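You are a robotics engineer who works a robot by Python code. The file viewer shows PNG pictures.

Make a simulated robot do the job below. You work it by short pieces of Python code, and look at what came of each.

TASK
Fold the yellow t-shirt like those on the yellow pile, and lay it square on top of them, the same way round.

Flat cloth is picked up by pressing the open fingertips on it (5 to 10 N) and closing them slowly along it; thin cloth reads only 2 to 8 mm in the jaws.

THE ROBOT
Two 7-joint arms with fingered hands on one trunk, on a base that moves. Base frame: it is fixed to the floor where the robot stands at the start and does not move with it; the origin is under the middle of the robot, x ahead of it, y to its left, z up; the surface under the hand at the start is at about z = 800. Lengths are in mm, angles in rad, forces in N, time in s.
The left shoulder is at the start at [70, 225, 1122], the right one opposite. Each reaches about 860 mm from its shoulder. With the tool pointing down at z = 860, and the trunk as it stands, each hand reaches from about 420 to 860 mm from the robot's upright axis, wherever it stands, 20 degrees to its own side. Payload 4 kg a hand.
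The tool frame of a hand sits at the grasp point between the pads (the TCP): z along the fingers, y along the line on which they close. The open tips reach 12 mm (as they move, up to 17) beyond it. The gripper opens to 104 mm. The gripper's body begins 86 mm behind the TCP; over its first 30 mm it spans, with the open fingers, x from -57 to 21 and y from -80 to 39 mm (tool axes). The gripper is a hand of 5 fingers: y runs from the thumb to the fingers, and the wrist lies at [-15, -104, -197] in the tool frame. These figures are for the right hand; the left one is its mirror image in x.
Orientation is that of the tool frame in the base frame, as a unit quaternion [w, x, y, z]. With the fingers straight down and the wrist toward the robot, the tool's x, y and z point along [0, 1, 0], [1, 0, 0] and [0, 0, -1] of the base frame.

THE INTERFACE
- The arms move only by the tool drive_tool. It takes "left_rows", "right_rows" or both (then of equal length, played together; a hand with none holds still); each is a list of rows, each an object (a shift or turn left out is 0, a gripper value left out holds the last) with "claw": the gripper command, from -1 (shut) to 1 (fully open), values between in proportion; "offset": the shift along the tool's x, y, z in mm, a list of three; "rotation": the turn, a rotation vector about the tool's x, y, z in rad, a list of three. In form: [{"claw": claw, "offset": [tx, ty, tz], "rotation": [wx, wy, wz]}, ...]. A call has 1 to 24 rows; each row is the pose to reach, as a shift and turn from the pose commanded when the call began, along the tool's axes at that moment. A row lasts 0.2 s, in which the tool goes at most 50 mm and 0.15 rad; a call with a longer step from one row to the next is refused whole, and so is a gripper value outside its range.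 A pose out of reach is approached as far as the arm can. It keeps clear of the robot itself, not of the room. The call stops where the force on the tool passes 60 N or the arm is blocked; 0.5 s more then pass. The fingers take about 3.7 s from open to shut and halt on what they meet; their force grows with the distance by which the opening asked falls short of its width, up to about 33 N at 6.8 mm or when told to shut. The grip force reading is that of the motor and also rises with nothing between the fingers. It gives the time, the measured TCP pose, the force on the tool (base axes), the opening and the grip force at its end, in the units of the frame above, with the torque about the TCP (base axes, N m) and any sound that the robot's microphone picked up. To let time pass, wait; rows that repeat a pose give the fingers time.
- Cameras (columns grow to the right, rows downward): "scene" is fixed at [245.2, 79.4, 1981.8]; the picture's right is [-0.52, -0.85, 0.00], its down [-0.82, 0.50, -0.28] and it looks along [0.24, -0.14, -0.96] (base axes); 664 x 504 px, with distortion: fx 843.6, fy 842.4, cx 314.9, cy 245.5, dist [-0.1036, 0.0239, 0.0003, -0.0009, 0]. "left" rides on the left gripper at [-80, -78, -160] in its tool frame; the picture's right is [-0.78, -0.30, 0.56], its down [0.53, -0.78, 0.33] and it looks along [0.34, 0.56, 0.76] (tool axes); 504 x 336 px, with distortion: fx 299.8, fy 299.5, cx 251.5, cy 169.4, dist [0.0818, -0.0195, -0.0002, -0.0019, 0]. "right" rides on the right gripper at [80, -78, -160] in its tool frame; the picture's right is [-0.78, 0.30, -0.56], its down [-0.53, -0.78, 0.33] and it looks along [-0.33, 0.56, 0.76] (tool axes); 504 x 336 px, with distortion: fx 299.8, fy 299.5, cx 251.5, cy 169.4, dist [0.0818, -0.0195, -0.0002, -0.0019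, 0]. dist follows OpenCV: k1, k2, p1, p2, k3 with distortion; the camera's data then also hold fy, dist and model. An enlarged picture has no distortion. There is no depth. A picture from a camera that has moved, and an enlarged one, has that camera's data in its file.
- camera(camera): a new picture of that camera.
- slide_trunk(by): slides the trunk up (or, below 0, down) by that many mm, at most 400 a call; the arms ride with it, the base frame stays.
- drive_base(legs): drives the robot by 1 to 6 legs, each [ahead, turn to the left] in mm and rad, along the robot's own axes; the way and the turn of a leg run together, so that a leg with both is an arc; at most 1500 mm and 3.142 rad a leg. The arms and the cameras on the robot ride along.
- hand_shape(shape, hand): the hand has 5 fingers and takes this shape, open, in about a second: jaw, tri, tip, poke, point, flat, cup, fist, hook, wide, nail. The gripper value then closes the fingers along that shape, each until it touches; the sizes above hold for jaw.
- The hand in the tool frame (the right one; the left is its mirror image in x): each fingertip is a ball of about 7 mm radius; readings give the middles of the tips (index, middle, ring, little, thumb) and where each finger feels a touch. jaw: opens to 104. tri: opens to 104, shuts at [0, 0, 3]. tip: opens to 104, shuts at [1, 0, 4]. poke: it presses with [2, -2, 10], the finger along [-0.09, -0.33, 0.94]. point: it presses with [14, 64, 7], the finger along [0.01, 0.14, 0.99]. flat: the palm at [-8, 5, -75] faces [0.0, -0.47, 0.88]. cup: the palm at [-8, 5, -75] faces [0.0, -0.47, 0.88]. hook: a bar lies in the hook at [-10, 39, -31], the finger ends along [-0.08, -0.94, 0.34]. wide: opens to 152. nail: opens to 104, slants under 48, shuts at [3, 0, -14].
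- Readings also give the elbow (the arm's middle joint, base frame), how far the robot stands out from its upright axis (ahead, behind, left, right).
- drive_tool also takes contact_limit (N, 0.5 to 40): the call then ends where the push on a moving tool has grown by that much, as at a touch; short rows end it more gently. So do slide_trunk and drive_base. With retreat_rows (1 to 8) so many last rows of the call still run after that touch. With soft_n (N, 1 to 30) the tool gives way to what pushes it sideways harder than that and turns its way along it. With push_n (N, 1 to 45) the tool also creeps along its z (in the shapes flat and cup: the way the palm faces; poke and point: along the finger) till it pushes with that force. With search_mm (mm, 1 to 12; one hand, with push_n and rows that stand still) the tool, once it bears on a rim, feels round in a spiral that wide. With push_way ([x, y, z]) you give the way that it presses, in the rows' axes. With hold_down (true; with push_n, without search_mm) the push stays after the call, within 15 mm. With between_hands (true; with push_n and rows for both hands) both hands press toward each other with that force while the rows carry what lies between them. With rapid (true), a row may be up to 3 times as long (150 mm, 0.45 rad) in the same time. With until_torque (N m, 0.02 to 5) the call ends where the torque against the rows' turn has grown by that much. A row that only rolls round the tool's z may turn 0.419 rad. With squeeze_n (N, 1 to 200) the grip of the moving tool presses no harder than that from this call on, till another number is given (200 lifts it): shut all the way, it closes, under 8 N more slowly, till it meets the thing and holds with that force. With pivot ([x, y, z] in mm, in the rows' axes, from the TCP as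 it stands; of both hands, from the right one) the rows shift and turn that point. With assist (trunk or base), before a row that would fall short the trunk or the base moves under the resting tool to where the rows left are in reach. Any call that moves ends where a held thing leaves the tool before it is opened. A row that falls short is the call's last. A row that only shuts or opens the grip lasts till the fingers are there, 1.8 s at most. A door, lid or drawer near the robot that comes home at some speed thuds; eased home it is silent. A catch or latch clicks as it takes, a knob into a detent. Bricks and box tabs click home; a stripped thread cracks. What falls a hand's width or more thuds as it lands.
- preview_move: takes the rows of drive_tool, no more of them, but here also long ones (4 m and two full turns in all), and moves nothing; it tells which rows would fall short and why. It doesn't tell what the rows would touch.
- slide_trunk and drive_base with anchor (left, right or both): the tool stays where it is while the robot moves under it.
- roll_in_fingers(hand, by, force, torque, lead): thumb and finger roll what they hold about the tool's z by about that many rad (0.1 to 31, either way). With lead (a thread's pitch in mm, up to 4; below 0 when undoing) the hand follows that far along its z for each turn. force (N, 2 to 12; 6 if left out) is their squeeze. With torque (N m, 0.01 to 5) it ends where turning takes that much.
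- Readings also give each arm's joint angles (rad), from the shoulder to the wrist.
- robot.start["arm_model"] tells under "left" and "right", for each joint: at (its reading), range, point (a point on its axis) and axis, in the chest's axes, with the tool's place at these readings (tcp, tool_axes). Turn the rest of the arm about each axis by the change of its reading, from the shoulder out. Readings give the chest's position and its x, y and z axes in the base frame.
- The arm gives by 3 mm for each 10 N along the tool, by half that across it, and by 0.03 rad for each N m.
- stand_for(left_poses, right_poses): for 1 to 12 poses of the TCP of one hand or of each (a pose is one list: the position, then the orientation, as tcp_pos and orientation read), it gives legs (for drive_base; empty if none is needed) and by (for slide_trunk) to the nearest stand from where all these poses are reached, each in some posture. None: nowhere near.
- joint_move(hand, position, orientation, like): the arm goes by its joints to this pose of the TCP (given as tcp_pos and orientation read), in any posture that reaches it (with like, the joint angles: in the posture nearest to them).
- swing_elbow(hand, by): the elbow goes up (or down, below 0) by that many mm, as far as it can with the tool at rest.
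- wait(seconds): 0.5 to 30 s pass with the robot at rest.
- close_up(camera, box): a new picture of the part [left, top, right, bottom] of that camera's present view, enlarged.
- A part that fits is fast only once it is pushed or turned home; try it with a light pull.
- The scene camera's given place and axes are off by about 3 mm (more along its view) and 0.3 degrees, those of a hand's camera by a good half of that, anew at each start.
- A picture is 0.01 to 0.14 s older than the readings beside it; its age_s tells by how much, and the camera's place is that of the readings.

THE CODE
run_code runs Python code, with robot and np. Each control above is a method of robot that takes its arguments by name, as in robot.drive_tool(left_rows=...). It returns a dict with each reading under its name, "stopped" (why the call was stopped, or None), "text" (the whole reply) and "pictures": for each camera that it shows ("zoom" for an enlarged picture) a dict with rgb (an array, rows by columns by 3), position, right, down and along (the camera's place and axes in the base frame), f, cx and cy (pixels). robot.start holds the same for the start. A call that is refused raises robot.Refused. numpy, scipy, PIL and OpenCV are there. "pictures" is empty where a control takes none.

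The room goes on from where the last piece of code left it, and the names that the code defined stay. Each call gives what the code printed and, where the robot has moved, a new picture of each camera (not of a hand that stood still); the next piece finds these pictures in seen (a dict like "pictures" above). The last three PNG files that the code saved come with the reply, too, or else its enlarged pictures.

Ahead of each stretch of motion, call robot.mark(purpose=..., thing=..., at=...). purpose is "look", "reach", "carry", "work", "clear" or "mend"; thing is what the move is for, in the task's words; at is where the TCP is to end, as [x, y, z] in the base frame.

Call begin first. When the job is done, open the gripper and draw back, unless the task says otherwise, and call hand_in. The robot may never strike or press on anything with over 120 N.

Request:
begin()

```text
The code runs in /workdir/runs/start0.
time_s: 0.0
left_tcp_pos: [478.8, 151.2, 1043.2]
left_orientation: [0.001, 0.707, 0.707, -0.001]
left_contact_force: [0.0, 0.0, 0.0]
left_moment: [0.0, 0.0, 0.0]
left_width: 103.7
left_gripper_force: 0.1
left_shape: jaw
left_fingertips: [[-6.0, 58.9, 3.3], [11.1, 60.0, 3.7], [27.8, 59.8, -0.5], [42.8, 56.9, -19.4], [-0.4, -59.1, 1.6]]
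left_joint angles: [1.641, 0.824, -1.227, 2.182, 1.203, -1.707, 1.267]
left_elbow: [307.0, 455.0, 1146.0]
right_tcp_pos: [520.1, -212.6, 1115.0]
right_orientation: [-0.001, 0.708, 0.706, 0.0]
right_contact_force: [0.0, 0.0, 0.0]
right_moment: [0.0, 0.0, 0.0]
right_width: 103.7
right_gripper_force: 0.0
right_shape: jaw
right_fingertips: [[6.2, 58.2, 3.2], [-11.1, 59.4, 3.7], [-28.5, 58.9, 0.0], [-42.5, 57.1, -18.5], [0.3, -58.4, 2.4]]
right_joint angles: [1.733, 0.89, -1.141, 1.943, 1.309, -1.716, 0.972]
right_elbow: [287.0, -470.0, 1166.0]
trunk travel left (down, up): [-617.0, 323.0]
robot x, y, heading: [0.1, -0.3, 0.003]
stands out: [600.0, 270.0, 530.0, 550.0]
chest position: [0.2, 0.1, 1122.4]
chest axes: [[1.0, 0.0, -0.0002], [0.0, 1.0, 0.0], [0.0002, 0.0, 1.0]]
at 0 s; pictures: scene, right, left
```

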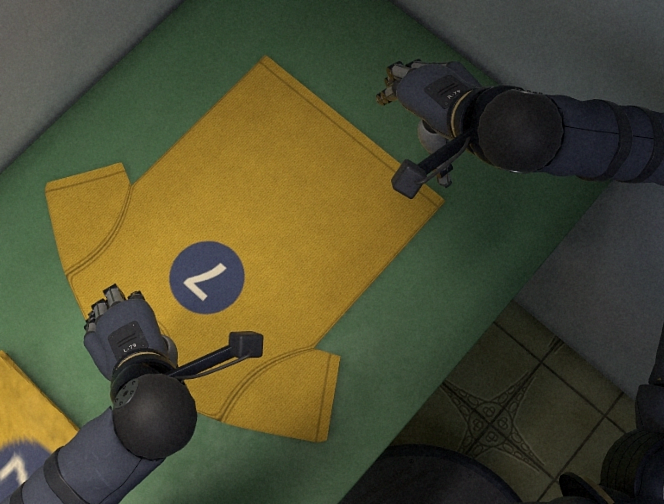

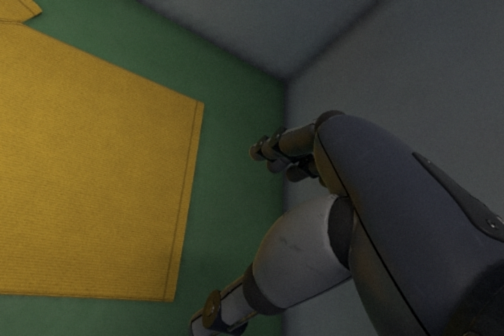

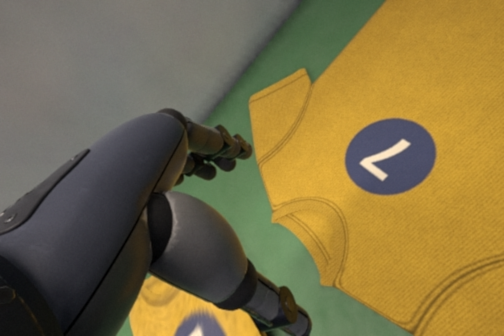

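```python
import numpy as np, cv2
from PIL import Image
S=robot.start
print(S.keys())
for k,p in S['pictures'].items():
    print(k,{a:(b if a!='rgb' else b.shape) for a,b in p.items()})
print(S['arm_model'])
r=robot.close_up(camera='scene',box=[0,330,230,504])
print({a:(b if a!='rgb' else b.shape) for a,b in r['pictures']['zoom'].items()})
r=robot.close_up(camera='left',box=[100,230,300,336])
```

```text
dict_keys(['stopped', 'text', 'time_s', 'left_tcp_pos', 'left_orientation', 'left_contact_force', 'left_moment', 'left_width', 'left_gripper_force', 'left_shape', 'left_fingertips', 'left_joint angles', 'left_elbow', 'right_tcp_pos', 'right_orientation', 'right_contact_force', 'right_moment', 'right_width', 'right_gripper_force', 'right_shape', 'right_fingertips', 'right_joint angles', 'right_elbow', 'trunk travel left (down, up)', 'robot x, y, heading', 'stands out', 'chest position', 'chest axes', 'pictures', 'arm_model'])
scene {'position': array([ 245.2,   79.4, 1981.8]), 'right': array([-0.5187, -0.855 ,  0.    ]), 'down': array([-0.8212,  0.4982, -0.2781]), 'along': array([ 0.2377, -0.1442, -0.9606]), 'f': 843.6, 'cx': 314.9, 'cy': 245.5, 'fy': 842.4, 'dist': array([-0.1036,  0.0239,  0.0003, -0.0009,  0.    ]), 'model': 'radial', 'age_s': 0.044, 'rgb': (504, 664, 3)}
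right {'position': array([ 443.6, -132. , 1275. ]), 'right': array([ 0.2944, -0.7789,  0.5538]), 'down': array([-0.7783, -0.5316, -0.334 ]), 'along': array([ 0.5546, -0.3327, -0.7627]), 'f': 299.8, 'cx': 251.5, 'cy': 169.4, 'fy': 299.5, 'dist': array([ 0.0818, -0.0195, -0.0002, -0.0019,  0.    ]), 'model': 'radial', 'age_s': 0.033, 'rgb': (336, 504, 3)}
left {'position': array([ 401. ,   71.5, 1203.7]), 'right': array([-0.2949, -0.776 , -0.5576]), 'down': array([-0.7768,  0.5345, -0.333 ]), 'along': array([ 0.5565,  0.335 , -0.7604]), 'f': 299.8, 'cx': 251.5, 'cy': 169.4, 'fy': 299.5, 'dist': array([ 0.0818, -0.0195, -0.0002, -0.0019,  0.    ]), 'model': 'radial', 'age_s': 0.048, 'rgb': (336, 504, 3)}
{'left': {'at': [1.64148, 0.82432, -1.22679, 2.18219, 1.20271, -1.70658, 1.26659], 'range': [[-1.15192, 2.96706], [-0.40143, 2.56563], [-2.56563, 2.56563], [0.03491, 2.51327], [-2.86234, 2.86234], [-2.00713, 2.00713], [-3.00197, 3.00197]], 'point': [[69.8, 155.0, 0.1], [69.8, 225.0, 0.1], [136.9, 297.7, 4.8], [306.7, 454.5, 23.6], [340.9, 365.4, 57.4], [373.8, 166.2, 118.1], [406.9, 166.2, 74.2]], 'axis': [[0.0, -1.0, 0.0], [-0.0708, 0.0, 0.9975], [-0.6774, -0.7341, -0.0481], [0.3136, -0.229, -0.9215], [-0.156, 0.9449, -0.2879], [-0.7611, -0.3008, -0.5746], [-0.6026, 0.0004, 0.798]], 'slides': [False, False, False, False, False, False, False], 'tcp': [478.4, 151.1, -79.0], 'tool_axes': [[-0.0007, 1.0, -0.001], [1.0, 0.0007, 0.001], [0.001, -0.001, -1.0]]}, 'right': {'at': [1.73294, 0.89099, -1.14127, 1.9429, 1.30812, -1.71531, 0.97128], 'range': [[-1.15192, 2.96706], [-0.40143, 2.56563], [-2.56563, 2.56563], [0.03491, 2.51327], [-2.86234, 2.86234], [-2.00713, 2.00713], [-3.00197, 3.00197]], 'point': [[69.8, -155.0, 0.1], [69.8, -225.0, 0.1], [131.2, -302.0, 10.1], [287.1, -470.2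, 44.1], [339.2, -399.7, 94.7], [415.4, -227.8, 190.1], [448.5, -227.8, 146.1]], 'axis': [[0.0, -1.0, 0.0], [0.1617, 0.0, -0.9868], [0.6204, -0.7777, 0.1016], [-0.4666, -0.2618, 0.8448], [0.3617, 0.8152, 0.4524], [0.6583, -0.5669, 0.4952], [0.6012, 0.0, -0.7991]], 'slides': [False, False, False, False, False, False, False], 'tcp': [519.7, -212.7, -7.2], 'tool_axes': [[0.0026, 1.0, 0.002], [1.0, -0.0026, -0.0008], [-0.0008, 0.002, -1.0]]}}
{'position': array([ 245.2,   79.4, 1981.8]), 'right': array([-0.5187, -0.855 ,  0.    ]), 'down': array([-0.8212,  0.4982, -0.2781]), 'along': array([ 0.2377, -0.1442, -0.9606]), 'f': 2361.2, 'cx': 901.8, 'cy': -237.3, 'age_s': 0.044, 'rgb': (504, 664, 3)}
at 0 s; pictures: 002_zoom.png, 003_zoom.png
```

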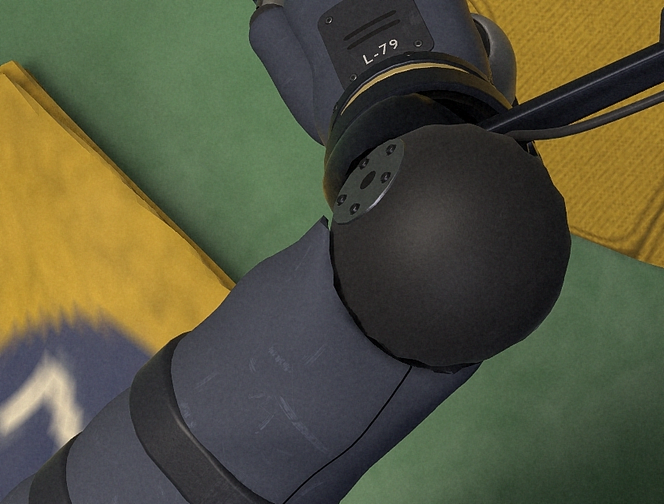

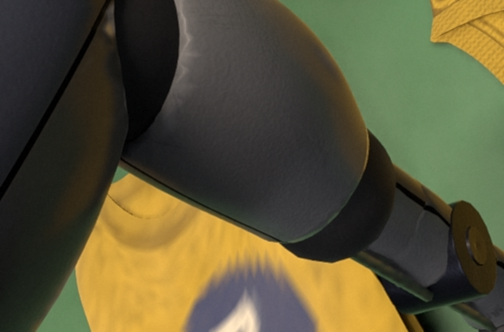

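```python
def proj(p,P):
    P=np.asarray(P,float); d=P-np.asarray(p['position'])
    z=d@np.asarray(p['along']); x=d@np.asarray(p['right'])/z; y=d@np.asarray(p['down'])/z
    if 'dist' in p and p['dist'] is not None:
        k1,k2,p1,p2,k3=p['dist']; r2=x*x+y*y
        ok=r2<1.6
        f=1+k1*r2+k2*r2**2+k3*r2**3
        x,y=x*f+2*p1*x*y+p2*(r2+2*x*x), y*f+p1*(r2+2*y*y)+2*p2*x*y
    else: ok=np.ones_like(z,bool)
    u=p['f']*x+p['cx']; v=p.get('fy',p['f'])*y+p['cy']
    u=np.where(ok&(z>0),u,-1e4)
    return np.stack([u,v],-1)
def ray(p,uv):
    K=np.array([[p['f'],0,p['cx']],[0,p.get('fy',p['f']),p['cy']],[0,0,1]])
    dist=np.asarray(p['dist'],float) if 'dist' in p and p['dist'] is not None else np.zeros(5)
    n=cv2.undistortPoints(np.array([[uv]],float),K,dist)[0,0]
    d=n[0]*np.asarray(p['right'])+n[1]*np.asarray(p['down'])+np.asarray(p['along'])
    return d/np.linalg.norm(d)
def bp(p,uv,z=800):
    d=ray(p,uv); o=np.asarray(p['position']); return o+d*(z-o[2])/d[2]
def tri(obs):
    A=np.zeros((3,3));b=np.zeros(3)
    for p,uv in obs:
        d=ray(p,uv);M=np.eye(3)-np.outer(d,d);A+=M;b+=M@np.asarray(p['position'])
    X=np.linalg.solve(A,b)
    return X,[np.round(proj(p,X)-uv,1) for p,uv in obs]
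def ortho(p,x0=150,x1=950,y0=-450,y1=750,z=800,s=1.0,grid=100,name=None):
    # picture: up=+x, left=+y
    xs=np.arange(x1,x0,-1/s); ys=np.arange(y1,y0,-1/s)
    Y,X=np.meshgrid(ys,xs); P=np.stack([X,Y,np.full_like(X,z)],-1)
    uv=proj(p,P).astype(np.float32)
    im=cv2.remap(np.ascontiguousarray(p['rgb']),uv[...,0],uv[...,1],cv2.INTER_CUBIC)
    if grid:
        ov=im.copy()
        for x in range(int(np.ceil(x0/grid)*grid),int(x1)+1,grid):
            v=int(round((x1-x)*s)); cv2.line(ov,(0,v),(im.shape[1],v),(255,255,255),1)
        for y in range(int(np.ceil(y0/grid)*grid),int(y1)+1,grid):
            u=int(round((y1-y)*s)); cv2.line(ov,(u,0),(u,im.shape[0]),(255,255,255),1)
        im=cv2.addWeighted(ov,0.3,im,0.7,0)
        for x in range(int(np.ceil(x0/grid)*grid),int(x1)+1,grid):
            cv2.putText(im,str(x),(2,int((x1-x)*s)-2),0,0.4,(255,255,255),1)
        for y in range(int(np.ceil(y0/grid)*grid),int(y1)+1,grid):
            cv2.putText(im,str(y),(int((y1-y)*s)+2,12),0,0.4,(255,255,255),1)
    if name: Image.fromarray(im).save(name)
    return im
P0=S['pictures']
ortho(P0['scene'],name='o_scene.png');ortho(P0['left'],name='o_left.png');ortho(P0['right'],name='o_right.png')
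```

```text
at 0 s; pictures: o_scene.png, o_left.png, o_right.png
```

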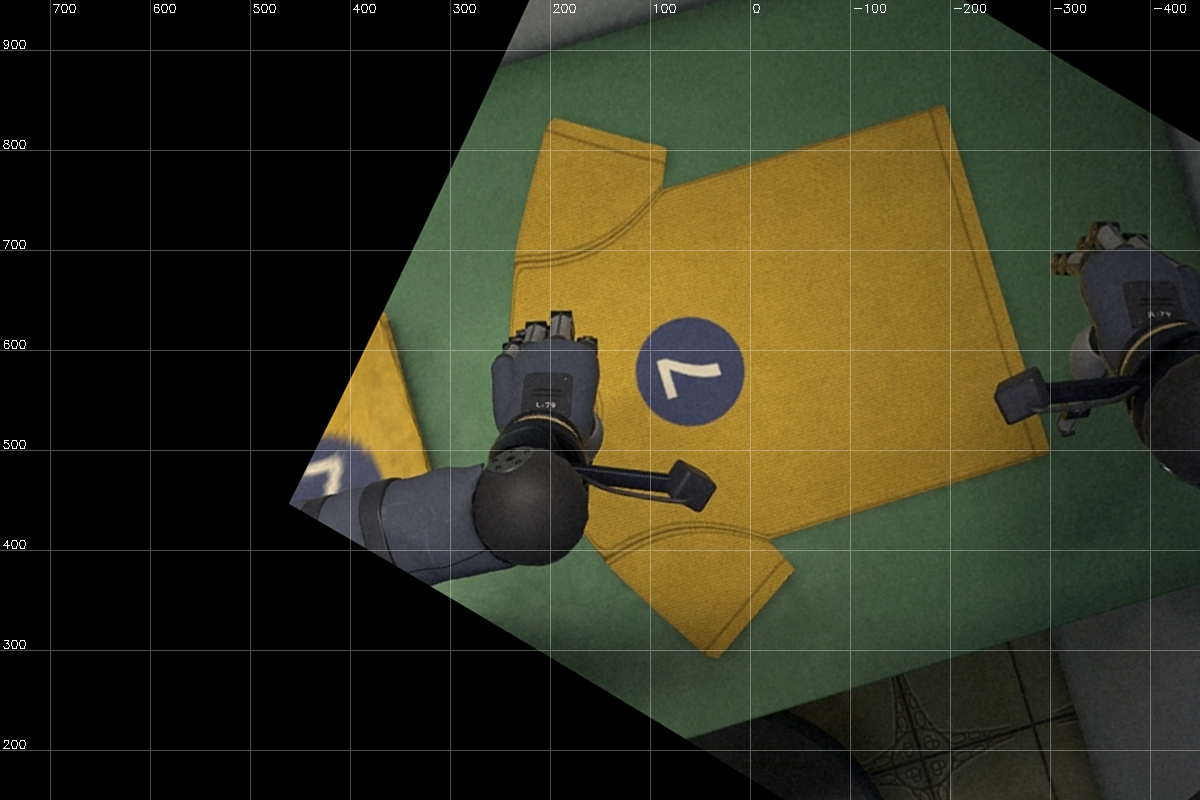

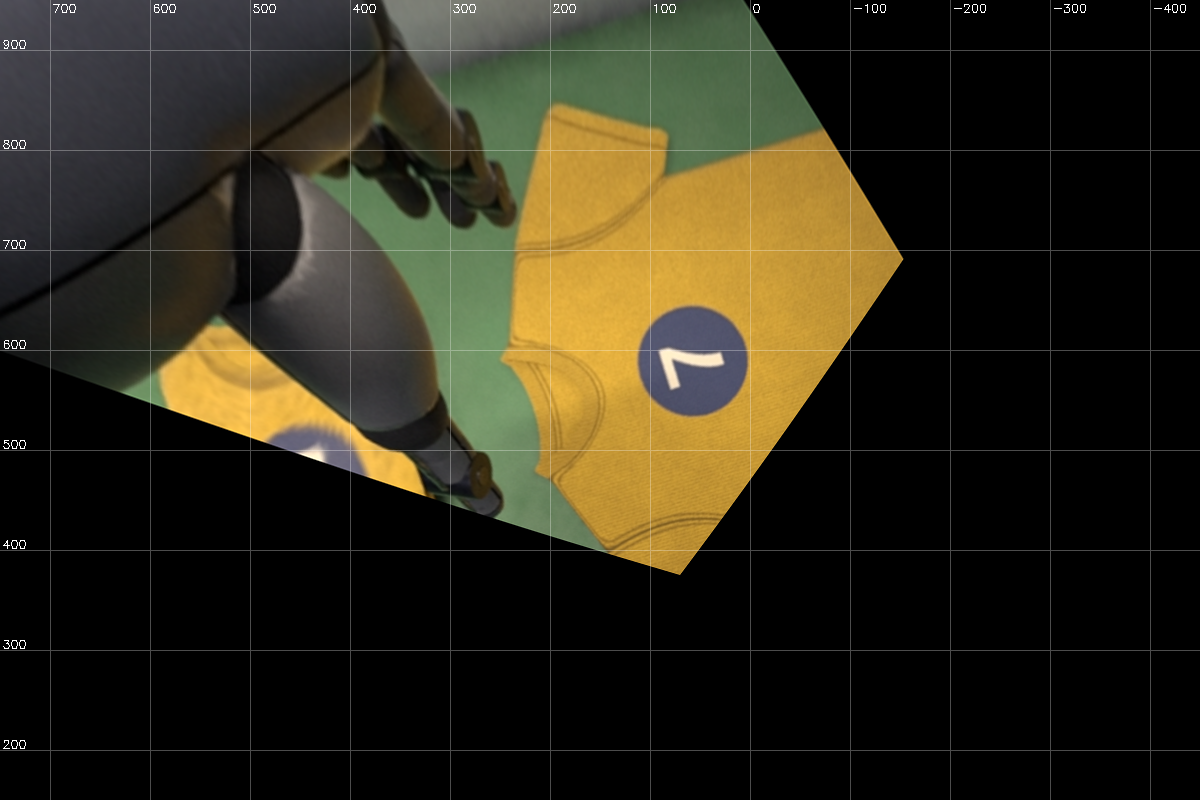

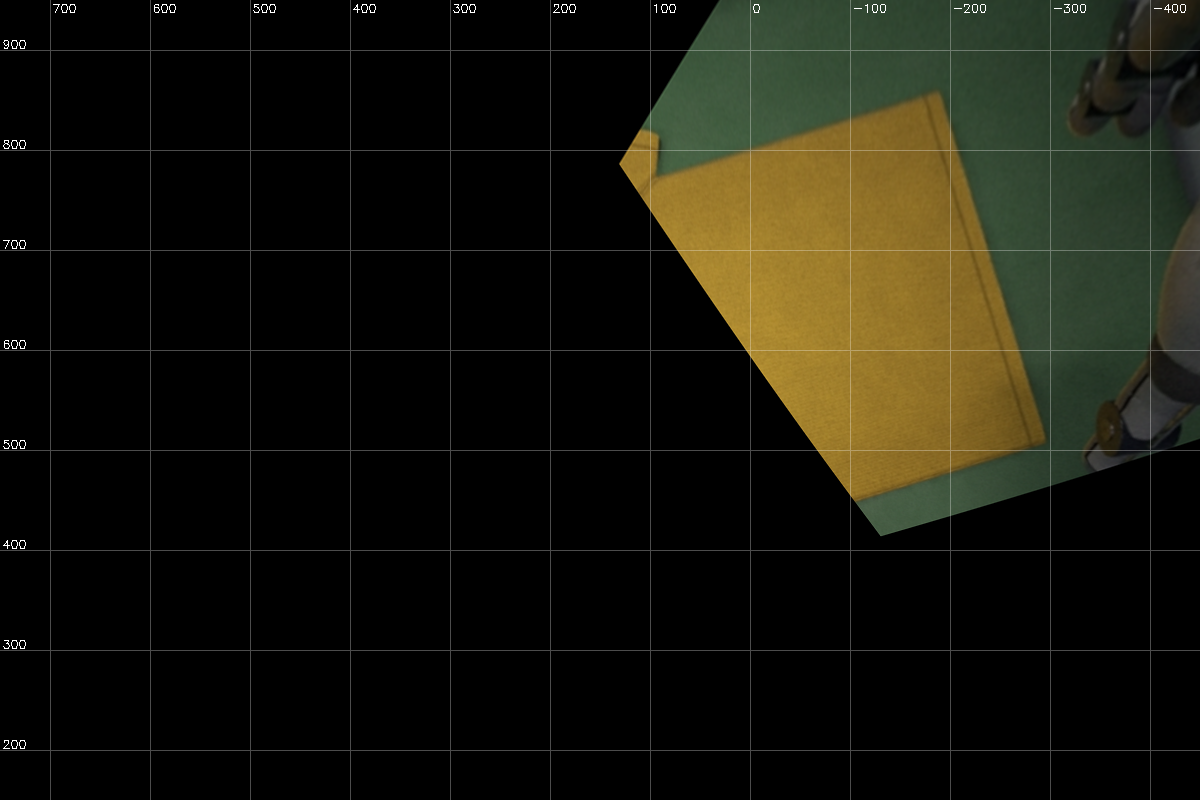

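```python
z1=robot.close_up(camera='left',box=[240,180,380,300])['pictures']['zoom']
z2=robot.close_up(camera='scene',box=[240,330,370,450])['pictures']['zoom']
z3=robot.close_up(camera='right',box=[120,250,220,320])['pictures']['zoom']
```

```text
at 0 s; pictures: 004_zoom.png, 005_zoom.png, 006_zoom.png
```

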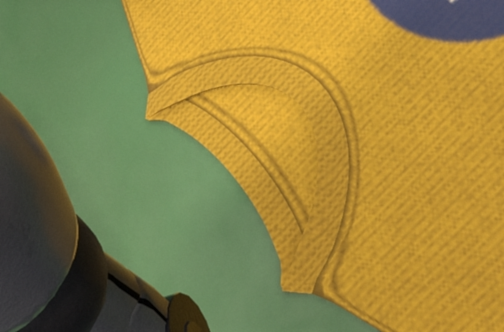

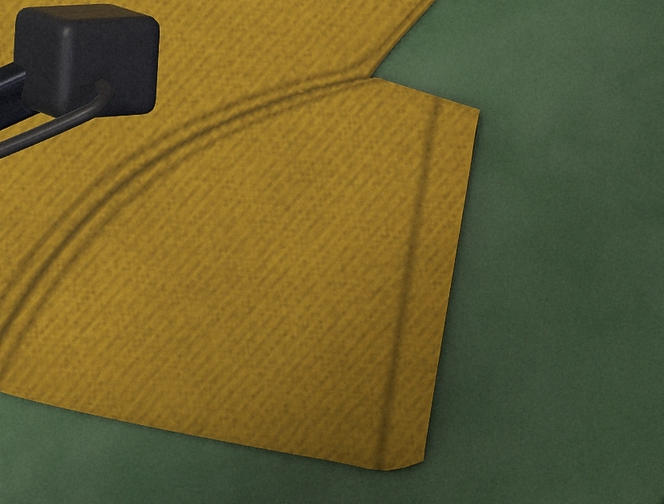

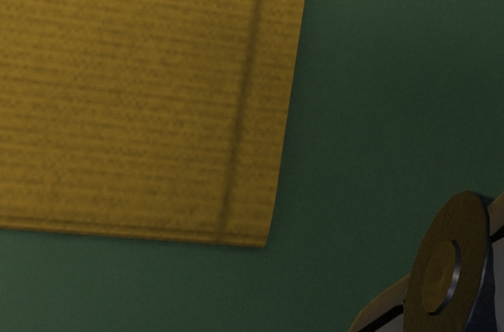

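```python
from scipy.spatial.transform import Rotation as Rot, Slerp
TH=np.radians(16.4)
U=np.array([np.cos(TH),np.sin(TH),0]);V=np.array([-np.sin(TH),np.cos(TH),0]);Z=np.array([0,0,1.])
def W(u,v,z): return u*U+v*V+z*Z
def T(p): p=np.asarray(p,float); return np.array([p@U,p@V,p[2]])
R0=np.array([[0,1,0],[1,0,0],[0,0,-1.]])
def RY(yaw_deg,pitch=0,roll=0):
    # yaw from the table's forward axis; pitch>0: fingers point forward; roll>0: fingers point left
    return Rot.from_euler('z',TH+np.radians(yaw_deg)).as_matrix()@Rot.from_euler('y',-np.radians(pitch)).as_matrix()@Rot.from_euler('x',np.radians(roll)).as_matrix()@R0
def q2R(q): return Rot.from_quat([q[1],q[2],q[3],q[0]]).as_matrix()
def R2q(R): q=Rot.from_matrix(R).as_quat(); return [float(q[3]),float(q[0]),float(q[1]),float(q[2])]
last=S
def pose(h,r=None):
    r=r or last
    return np.array(r[h+'_tcp_pos'],float),q2R(r[h+'_orientation'])
CAM={}
for h in('left','right'):
    p,R=pose(h); c=P0[h]
    CAM[h]=dict(pos=R.T@(c['position']-p),right=R.T@c['right'],down=R.T@c['down'],along=R.T@c['along'])
def fakecam(h,p,R):
    c=dict(P0[h]); c['position']=p+R@CAM[h]['pos']
    for k in('right','down','along'): c[k]=R@CAM[h][k]
    return c
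def rows_from(p0,R0_,poses,claws=None):
    rows=[]
    for i,(p,R) in enumerate(poses):
        d={'offset':[float(x) for x in R0_.T@(p-p0)],'rotation':[float(x) for x in Rot.from_matrix(R0_.T@R).as_rotvec()]}
        if claws is not None and claws[i] is not None: d['claw']=float(claws[i])
        rows.append(d)
    return rows
def line(p0,Ra,p1,Rb,n,ease=True):
    sl=Slerp([0,1],Rot.from_matrix([Ra,Rb])); out=[]
    for i in range(1,n+1):
        t=i/n
        if ease: t=0.5*t+0.5*(3*t*t-2*t**3)
        out.append((p0+(p1-p0)*t,sl(min(t,1)).as_matrix()))
    return out
pile=[W(u,v,835) for u,v in[(700,165),(700,375),(450,375),(450,165)]]
pl,Rl=pose('left'); print(T(pl))
for (u,v,z,yaw,pit) in [(500,150,1060,50,0),(520,130,1060,65,0),(480,200,1060,45,0),(540,100,1060,75,0),(560,120,1080,80,0),(450,200,1040,40,10),(500,150,1100,55,0)]:
    p=W(u,v,z);R=RY(yaw,pit);c=fakecam('left',p,R)
    pv=robot.preview_move(left_rows=rows_from(pl,Rl,line(pl,Rl,p,R,12)))
    print((u,v,z,yaw,pit),np.round(proj(c,np.array(pile))).tolist(),pv['text'][:300])
```

```text
[ 502.00955928    9.86318341 1043.2       ]
(500, 150, 1060, 50, 0) [[408.0, 111.0], [279.0, 96.0], [220.0, 229.0], [334.0, 295.0]] every row is in reach
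left fingertips at the last pose, as now bent (base frame): [[466.0, 336.0, 1057.0], [450.0, 344.0, 1056.0], [435.0, 351.0, 1060.0], [420.0, 354.0, 1079.0], [413.0, 231.0, 1058.0]]
(520, 130, 1060, 65, 0) [[427.0, 126.0], [304.0, 78.0], [220.0, 198.0], [305.0, 286.0]] every row is in reach
left fingertips at the last pose, as now bent (base frame): [[476.0, 328.0, 1057.0], [460.0, 332.0, 1056.0], [443.0, 335.0, 1060.0], [428.0, 334.0, 1079.0], [453.0, 213.0, 1058.0]]
(480, 200, 1060, 45, 0) [[442.0, 97.0], [295.0, 96.0], [244.0, 239.0], [386.0, 301.0]] every row is in reach
left fingertips at the last pose, as now bent (base frame): [[437.0, 375.0, 1057.0], [422.0, 384.0, 1056.0], [408.0, 393.0, 1061.0], [393.0, 398.0, 1079.0], [375.0, 275.0, 1058.0]]
(540, 100, 1060, 75, 0) [[420.0, 133.0], [314.0, 66.0], [217.0, 173.0], [279.0, 267.0]] every row is in reach
left fingertips at the last pose, as now bent (base frame): [[494.0, 307.0, 1057.0], [477.0, 307.0, 1056.0], [460.0, 308.0, 1060.0], [445.0, 304.0, 1079.0], [491.0, 189.0, 1058.0]]
(560, 120, 1080, 80, 0) [[435.0, 164.0], [332.0, 80.0], [227.0, 179.0], [283.0, 281.0]] every row is in reach
left fingertips at the last pose, as now bent (base frame): [[502.0, 332.0, 1077.0], [485.0, 331.0, 1076.0], [468.0, 330.0, 1080.0], [454.0, 325.0, 1099.0], [510.0, 215.0, 1078.0]]
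(450, 200, 1040, 40, 10) [[449.0, 96.0], [303.0, 112.0], [253.0, 252.0], [409.0, 304.0]] every row is in reach
left fingertips at the last pose, as now bent (base frame): [[412.0, 364.0, 1048.0], [398.0, 374.0, 1047.0], [384.0, 384.0, 1051.0], [368.0, 387.0, 1069.0], [343.0, 271.0, 1028.0]]
(500, 150, 1100, 55, 0) [[427.0, 126.0], [302.0, 99.0], [238.0, 222.0], [342.0, 293.0]] every row is in reach
left fingertips at the last pose, as now bent (base frame): [[461.0, 338.0, 1097.0], [445.0, 344.0, 1096.0], [429.0, 351.0, 1100.0], [414.0, 353.0, 1119.0], [418.0, 229.0, 1098.0]]
at 0 s; pictures: scene
```

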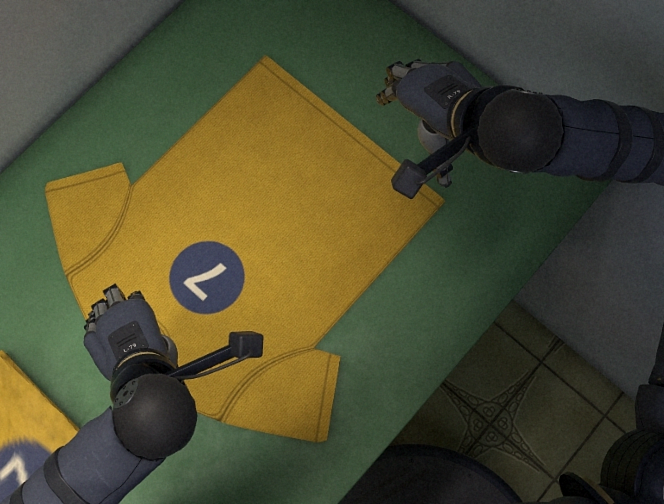

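```python
def show(r):
    keys=['time_s','stopped']+[h+k for h in('left','right') for k in('_contact_force','_width','_gripper_force')]
    print({k:r[k] for k in keys if k in r})
    for h in('left','right'):
        print(h,'uvz',np.round(T(r[h+'_tcp_pos']),1),'elbow',np.round(T(r[h+'_elbow'])),'q',r[h+'_joint angles'])
p=W(490,165,1085);R=RY(66);c=fakecam('left',p,R);print(np.round(proj(c,np.array(pile))))
robot.mark(purpose='look',thing='the yellow pile',at=p.tolist())
last=robot.drive_tool(left_rows=rows_from(pl,Rl,line(pl,Rl,p,R,13)))
show(last); print(last['pictures'].keys())
```

```text
[[480. 126.]
 [340.  76.]
 [251. 197.]
 [347. 289.]]
{'time_s': 3.1, 'stopped': None, 'left_contact_force': [0.9, -1.5, 0.7], 'left_width': 103.7, 'left_gripper_force': 0.1, 'right_contact_force': [0.3, -0.4, -0.9], 'right_width': 103.7, 'right_gripper_force': 0.0}
left uvz [ 489.6  164.6 1085.6] elbow [ 350.  374. 1294.] q [2.431, 0.834, -2.058, 2.059, 1.74, -2.012, 2.429]
right uvz [ 439.2 -351.  1114.9] elbow [ 143. -532. 1166.] q [1.733, 0.89, -1.141, 1.941, 1.309, -1.716, 0.97]
dict_keys([])
at 3 s; pictures: scene, left
```

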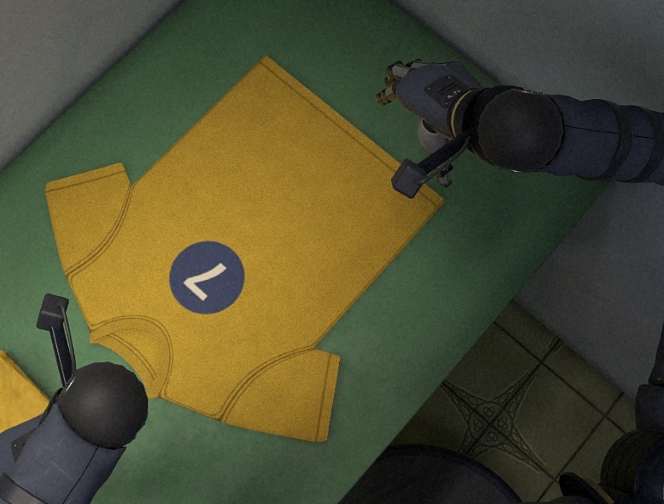

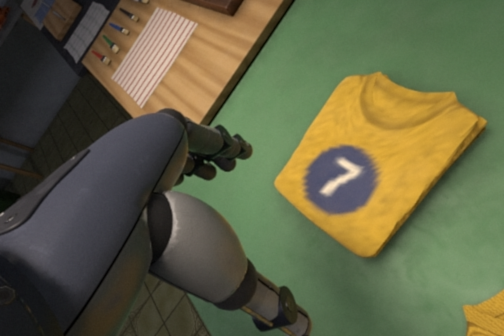

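```python
P1=dict(seen)
za=robot.close_up(camera='left',box=[255,60,504,270])['pictures']['zoom']
zb=robot.close_up(camera='left',box=[400,80,504,180])['pictures']['zoom']
zc=robot.close_up(camera='left',box=[320,190,430,270])['pictures']['zoom']
```

```text
at 3 s; pictures: 017_zoom.png, 018_zoom.png, 019_zoom.png
```

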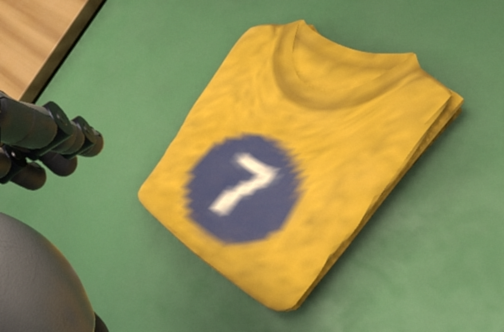

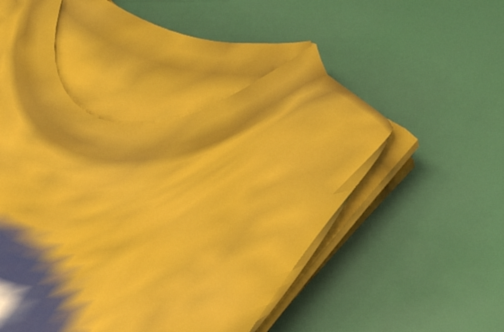

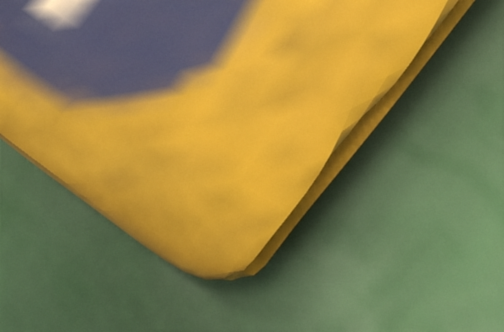

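```python
zd=robot.close_up(camera='scene',box=[0,335,110,420])['pictures']['zoom']
ze=robot.close_up(camera='left',box=[262,150,362,240])['pictures']['zoom']
zf=robot.close_up(camera='left',box=[320,60,420,130])['pictures']['zoom']
```

```text
at 3 s; pictures: 020_zoom.png, 021_zoom.png, 022_zoom.png
```

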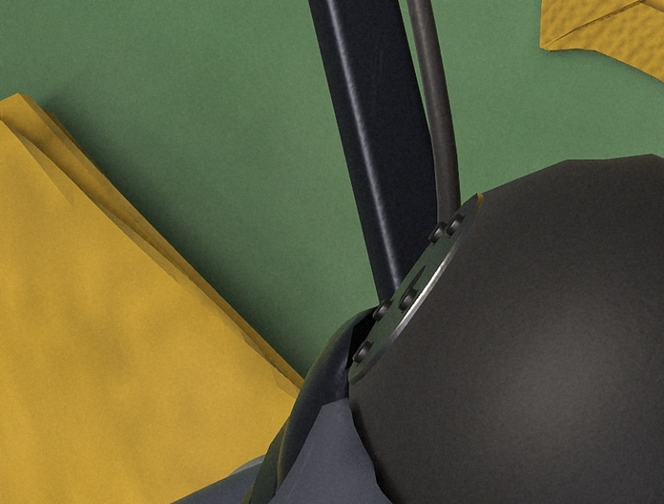

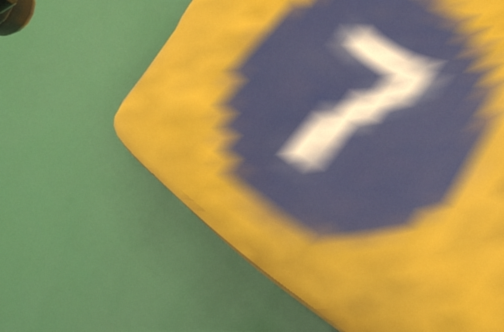

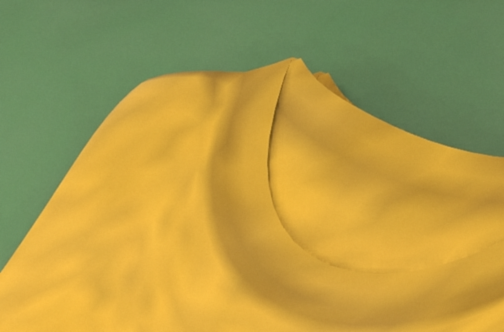

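```python
def orthoT(p,u0=200,u1=950,v0=-650,v1=500,z=800,s=1.0,grid=50,name=None,marks=None,alpha=0.22):
    us=np.arange(u1,u0,-1/s); vs=np.arange(v1,v0,-1/s)
    Vv,Uu=np.meshgrid(vs,us); P=Uu[...,None]*U+Vv[...,None]*V+z*Z
    uv=proj(p,P).astype(np.float32)
    im=cv2.remap(np.ascontiguousarray(p['rgb']),uv[...,0],uv[...,1],cv2.INTER_CUBIC)
    if grid:
        ov=im.copy()
        gu=range(int(np.ceil(u0/grid)*grid),int(u1)+1,grid); gv=range(int(np.ceil(v0/grid)*grid),int(v1)+1,grid)
        for x in gu: k=int(round((u1-x)*s)); cv2.line(ov,(0,k),(im.shape[1],k),(255,255,255),1)
        for y in gv: k=int(round((v1-y)*s)); cv2.line(ov,(k,0),(k,im.shape[0]),(255,255,255),1)
        im=cv2.addWeighted(ov,alpha,im,1-alpha,0)
        for x in gu: cv2.putText(im,str(x),(2,int((u1-x)*s)-2),0,0.4,(255,255,255),1)
        for y in gv: cv2.putText(im,str(y),(int((v1-y)*s)+2,12),0,0.4,(255,255,255),1)
    for m in (marks or []):
        pts=np.array([[(v1-b)*s,(u1-a)*s] for a,b in m]).round().astype(np.int32)
        if len(pts)==1: cv2.circle(im,tuple(int(t) for t in pts[0]),4,(255,0,0),1)
        else: cv2.polylines(im,[pts],True,(255,0,0),1)
    if name: Image.fromarray(im).save(name)
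    return im
X,e=tri([(zb,(418,141)),(zd,(20,94))]);print('pile low corner',T(X),e)
X,e=tri([(zb,(391,124)),(zd,(1,120))]);print('pile top corner',T(X),e)
# collar tip, both left views and the scene
X,e=tri([(z1,(147,120)),(zd,(541,49))]);print('collar tip',T(X),e)
X,e=tri([(z3,(266,246)),(P0['scene'],(444.5,202.5))]);print('hem near',T(X),e)
X,e=tri([(P0['right'],(204,103)),(P0['scene'],(265,55.5))]);print('hem far',T(X),e)
X,e=tri([(P0['left'],(313,83)),(P0['right'],(22,23))]);print('armpit far',T(X),e)
X,e=tri([(P0['left'],(313,83)),(P0['right'],(22,23)),(P0['scene'],(132,185))]);print('armpit far',T(X),e)
orthoT(P1['scene'],name='a.png')
orthoT(za,400,750,100,450,z=820,s=2.5,name='b.png')
```

```text
pile low corner [704.53898072 164.37563879 834.066045  ] [array([-12.1,   9. ]), array([ -8.1, -16.8])]
pile top corner [692.16040881 166.70635701 865.54845763] [array([-15.5,  11.9]), array([-10.4, -21.3])]
collar tip [627.707506    73.65804672 807.36306462] [array([-0.4,  7.6]), array([  0.6, -16.6])]
hem near [ 407.8407045  -481.64179295  649.64922906] [array([-4.8, -0.1]), array([ 0.7, -0.8])]
hem far [ 738.48828682 -408.7572886   840.39480502] [array([-0.3, -0.1]), array([ 0.2, -0.2])]
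armpit far [ 752.93316061 -133.80337879  817.04513363] [array([-0.9, -0.6]), array([-0.1,  1.3])]
armpit far [ 748.18238588 -132.18255663  820.6332552 ] [array([-0.7,  0.2]), array([-2.9,  1.3]), array([ 0.3, -2.7])]
at 3 s; pictures: a.png, b.png
```

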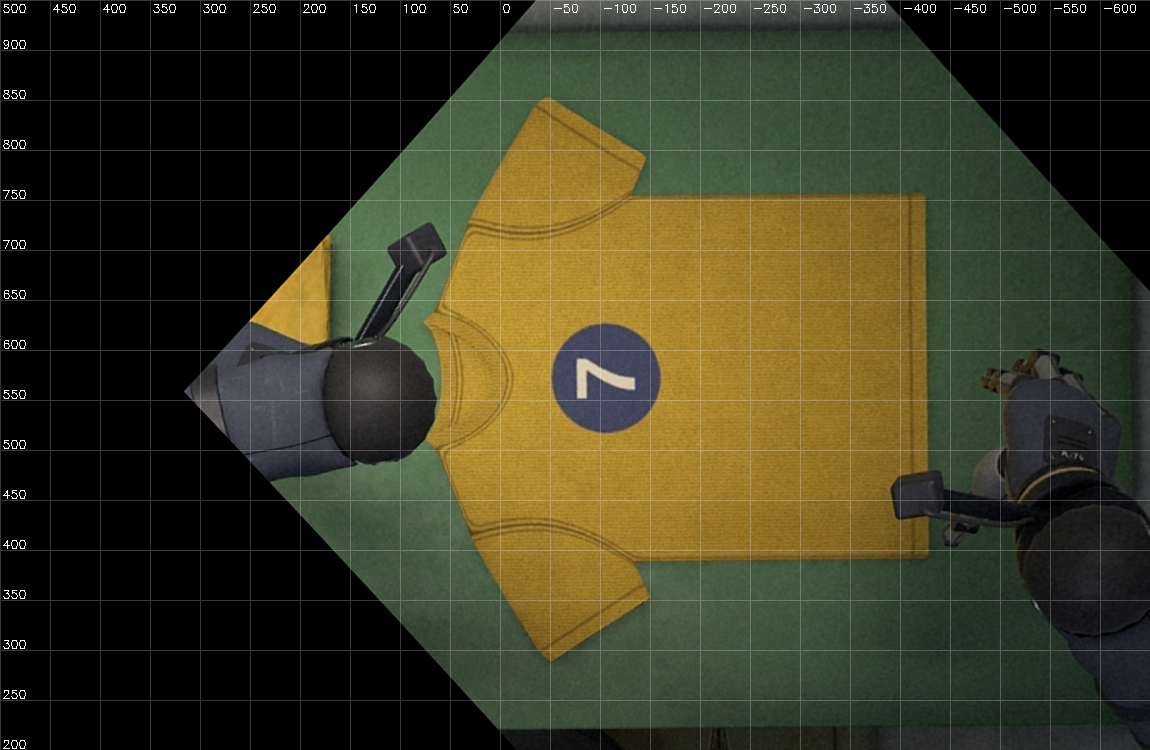

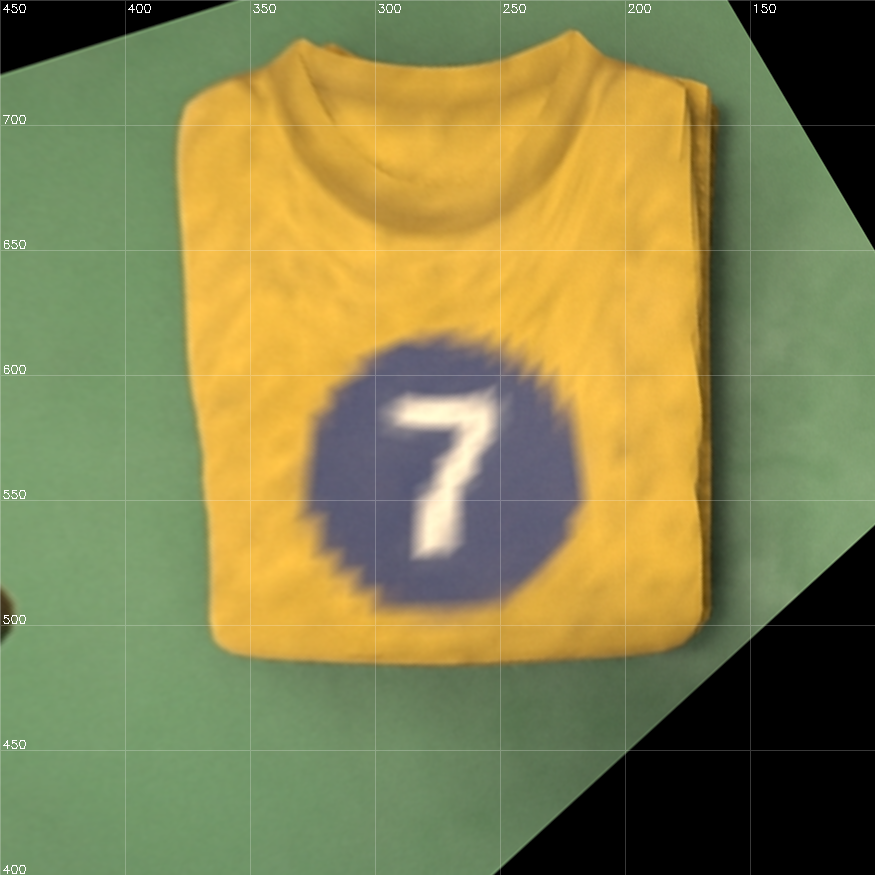

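```python
from scipy.optimize import least_squares
from scipy.ndimage import map_coordinates, distance_transform_edt, gaussian_filter
def yel(rgb):
    a=rgb.astype(float); return (a[...,0]-a[...,1])/(a[...,0]+a[...,1]+1)   # >0 yellow, <0 green
def edgepts(p,step=4,up=4):
    a=gaussian_filter(p['rgb'].astype(float),(0.6,0.6,0))
    d=a[...,0]-a[...,1]; s=a[...,0]+a[...,1]+1
    ym=(d/s>0.06)&((a[...,1]-a[...,2])/s>0.16)&(a[...,0]>60); gm=(d/s<-0.08)&(a[...,1]>a[...,2]*1.1)
    big=cv2.resize(d.astype(np.float32),None,fx=up,fy=up,interpolation=cv2.INTER_CUBIC)
    cs,_=cv2.findContours((big>2).astype(np.uint8),cv2.RETR_LIST,cv2.CHAIN_APPROX_NONE)
    k=np.ones((5,5),np.uint8); ok=(cv2.dilate(ym.astype(np.uint8),k)>0)&(cv2.dilate(gm.astype(np.uint8),k)>0)
    bad=cv2.dilate((cv2.morphologyEx((~(ym|gm)).astype(np.uint8),cv2.MORPH_OPEN,k)),np.ones((9,9),np.uint8))>0
    out=[]
    for c in cs:
        if len(c)<200: continue
        q=(c[::step,0,:]+0.5)/up-0.5
        i=np.clip(q.round().astype(int),0,[a.shape[1]-1,a.shape[0]-1])
        m=ok[i[:,1],i[:,0]]&~bad[i[:,1],i[:,0]]&(q[:,0]>3)&(q[:,1]>3)&(q[:,0]<a.shape[1]-4)&(q[:,1]<a.shape[0]-4)
        out.append(q[m])
    return np.concatenate(out)
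def norm_pts(p,uv):
    K=np.array([[p['f'],0,p['cx']],[0,p.get('fy',p['f']),p['cy']],[0,0,1]])
    dist=np.asarray(p['dist'],float) if 'dist' in p and p['dist'] is not None else np.zeros(5)
    return cv2.undistortPoints(np.asarray(uv,float).reshape(-1,1,2),K,dist)[:,0]
def corr(p,x):
    A=np.stack([p['right'],p['down'],p['along']],1); B=A@Rot.from_rotvec(x[:3]).as_matrix()
    c=dict(p); c['position']=p['position']+A@x[3:6]; c['right'],c['down'],c['along']=B.T; return c
def bpn(p,n,z):
    d=n[:,:1]*p['right']+n[:,1:]*p['down']+p['along']; X=p['position']+d*((z-p['position'][2])/d[:,2:3]); return np.stack([X@U,X@V],1)
from scipy.spatial import cKDTree
def prep(p,step):
    n=norm_pts(p,edgepts(p,step)); X=bpn(p,n,801); return n[(X[:,1]<110)&(X[:,1]>-450)&(X[:,0]>270)&(X[:,0]<890)]
sc=P1['scene']; nS=prep(sc,2)
views=[('left',P0['left']),('right',P0['right']),('left',P1['left'])]
def fit(views,x0=None):
    nv=[prep(p,10) for h,p in views]
    sig=np.r_[[np.radians(.25)]*3,2.5,2.5,4,[np.radians(.14)]*3,1.5,1.5,2,[np.radians(.14)]*3,1.5,1.5,2,10]
    x=np.zeros(19) if x0 is None else x0.copy()
    for it in range(6):
        z=801+x[18]; A=bpn(corr(sc,x[:6]),nS,z); tr=cKDTree(A); M=[]
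        for (h,p),n in zip(views,nv):
            B=bpn(corr(p,x[6:12] if h=='left' else x[12:18]),n,z); d,i=tr.query(B,k=14)
            m=d[:,0]<(18 if it<2 else 3); i=i[m]
            nr=np.array([np.linalg.svd(A[j]-A[j].mean(0))[2][1] for j in i]).reshape(-1,2); M.append((n[m],i,nr))
        def res(y):
            xx=y*sig; z=801+xx[18]; A=bpn(corr(sc,xx[:6]),nS,z); r=[y]
            for (h,p),(n,i,nr) in zip(views,M):
                B=bpn(corr(p,xx[6:12] if h=='left' else xx[12:18]),n,z); r.append(((B-A[i].mean(1))*nr).sum(1)/2.0)
            return np.concatenate(r)
        s=least_squares(res,x/sig); x=s.x*sig
    print('rms mm',2*np.sqrt(np.mean(s.fun[19:]**2)),'n',len(s.fun)-19,'z',801+x[18],'+-',np.sqrt(np.linalg.inv(s.jac.T@s.jac)[18,18])*10); print(np.round(s.x,2))
    return x
XC=fit(views)
def C(name,p): return corr(p,{'scene':XC[:6],'left':XC[6:12],'right':XC[12:18]}[name])
ZT=801+XC[18]
orthoT(C('scene',sc),250,900,-480,200,z=ZT,s=1.5,name='a.png')
for uv in[(512,298),(635,398)]: print('wall foot',T(bp(C('scene',sc),uv,0)))
for uv in[(400,5),(490,75)]: print('table right',T(bp(C('scene',sc),uv,ZT)))
```

```text
rms mm 0.3773046442482561 n 378 z 805.9968416272023 +- 2.91888404537791
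[ 1.05 -0.77 -0.43  0.02 -0.5   0.94 -1.37  0.38 -0.24 -0.77  0.98  0.7
 -1.12  0.6  -0.38  0.96  1.43 -0.73  0.5 ]
wall foot [ 216.11866204 -644.37022618    0.        ]
wall foot [-154.97240941 -654.026864      0.        ]
table right [ 665.49865525 -634.82049837  805.99684163]
table right [ 480.82850055 -634.97963364  805.99684163]
at 3 s; pictures: a.png
```

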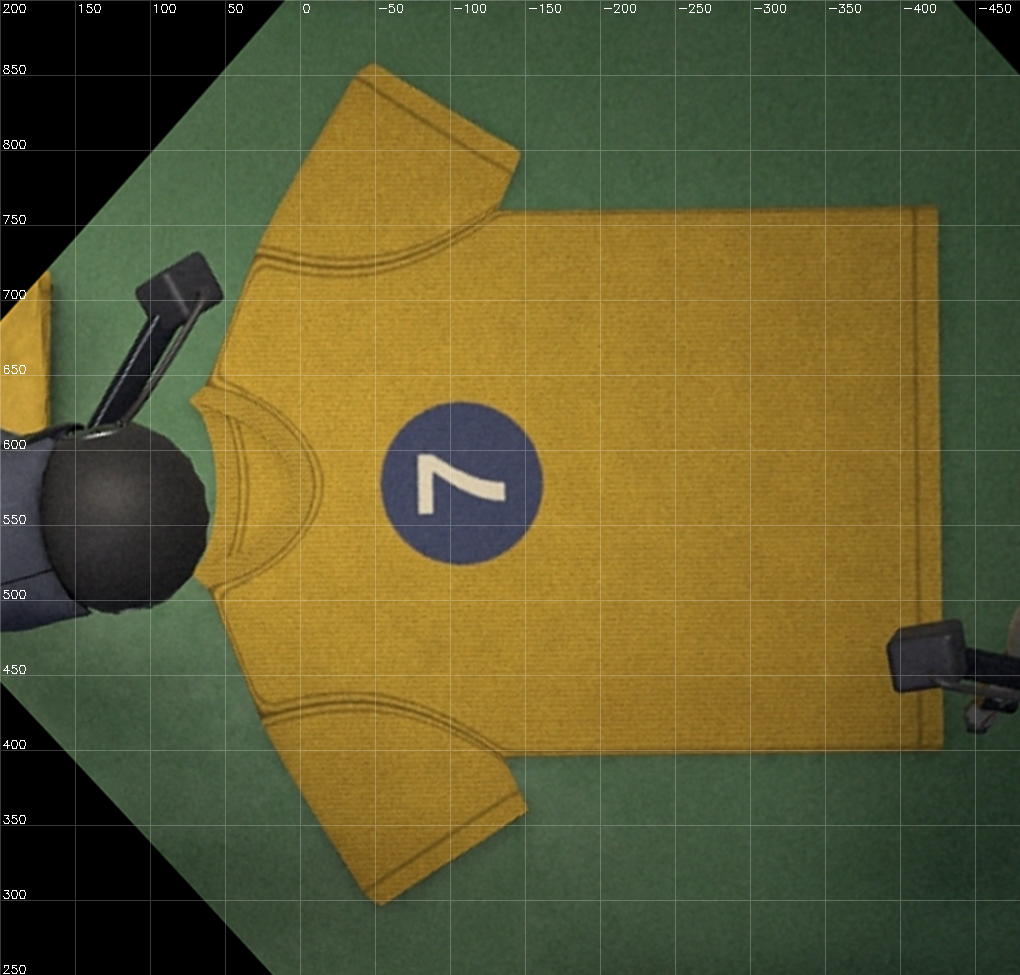

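```python
X,e=tri([(C('left',zb),(418,141)),(C('scene',zd),(20,94))]);print('pile low corner',T(X),e)
X,e=tri([(C('left',zb),(391,124)),(C('scene',zd),(1,120))]);print('pile top corner',T(X),e)
X,e=tri([(C('left',ze),(441,63)),(C('scene',P0['scene']),(17,454))]);print('7 corner',T(X),e)
a=orthoT(C('left',za),450,750,140,400,z=832,s=2,name=None)
b=orthoT(C('left',P0['left']),450,750,140,400,z=832,s=2)
c=orthoT(C('scene',P0['scene']),450,750,140,400,z=832,s=2)
Image.fromarray(np.hstack([a,b,c])).save('b.png')
def prev(L=None,Rr=None,n=8):
    kw={}
    for h,seq in(('left',L),('right',Rr)):
        if seq is None: continue
        p0,Ra=pose(h); ps=[]; a,b=p0,Ra
        for p,R in seq: ps+=line(a,b,p,R,n,False); a,b=p,R
        kw[h+'_rows']=rows_from(p0,Ra,ps)
    return robot.preview_move(**kw)
pv=prev([(W(678,25,900),RY(0)),(W(678,25,815),RY(0)),(W(470,25,1025),RY(0))],[(W(682,-403,900),RY(0)),(W(682,-403,815),RY(0)),(W(470,-403,1025),RY(0))])
print({k:v for k,v in pv.items() if k!='pictures'})
```

```text
pile low corner [708.74729841 164.33843012 827.68432047] [array([ 0.5, -0.2]), array([0.2, 0.9])]
pile top corner [695.6271684  166.45165254 860.81250558] [array([-2.5,  2.2]), array([-2. , -3.3])]
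7 corner [588.7362481  245.60201406 831.05277319] [array([-0.,  4.]), array([-1.1, -0.2])]
{'stopped': None, 'text': 'every row is in reach\nleft fingertips at the last pose, as now bent (base frame): [[501.0, 168.0, 1022.0], [497.0, 184.0, 1021.0], [493.0, 201.0, 1025.0], [486.0, 214.0, 1044.0], [387.0, 141.0, 1022.0]]\nright fingertips at the last pose, as now bent (base frame): [[618.0, -232.0, 1022.0], [624.0, -248.0, 1021.0], [629.0, -264.0, 1025.0], [631.0, -279.0, 1044.0], [508.0, -270.0, 1023.0]]', 'every row is in reach': '', 'left fingertips at the last pose, as now bent (base frame)': [[501.0, 168.0, 1022.0], [497.0, 184.0, 1021.0], [493.0, 201.0, 1025.0], [486.0, 214.0, 1044.0], [387.0, 141.0, 1022.0]], 'right fingertips at the last pose, as now bent (base frame)': [[618.0, -232.0, 1022.0], [624.0, -248.0, 1021.0], [629.0, -264.0, 1025.0], [631.0, -279.0, 1044.0], [508.0, -270.0, 1023.0]]}
at 3 s; pictures: scene, b.png
```

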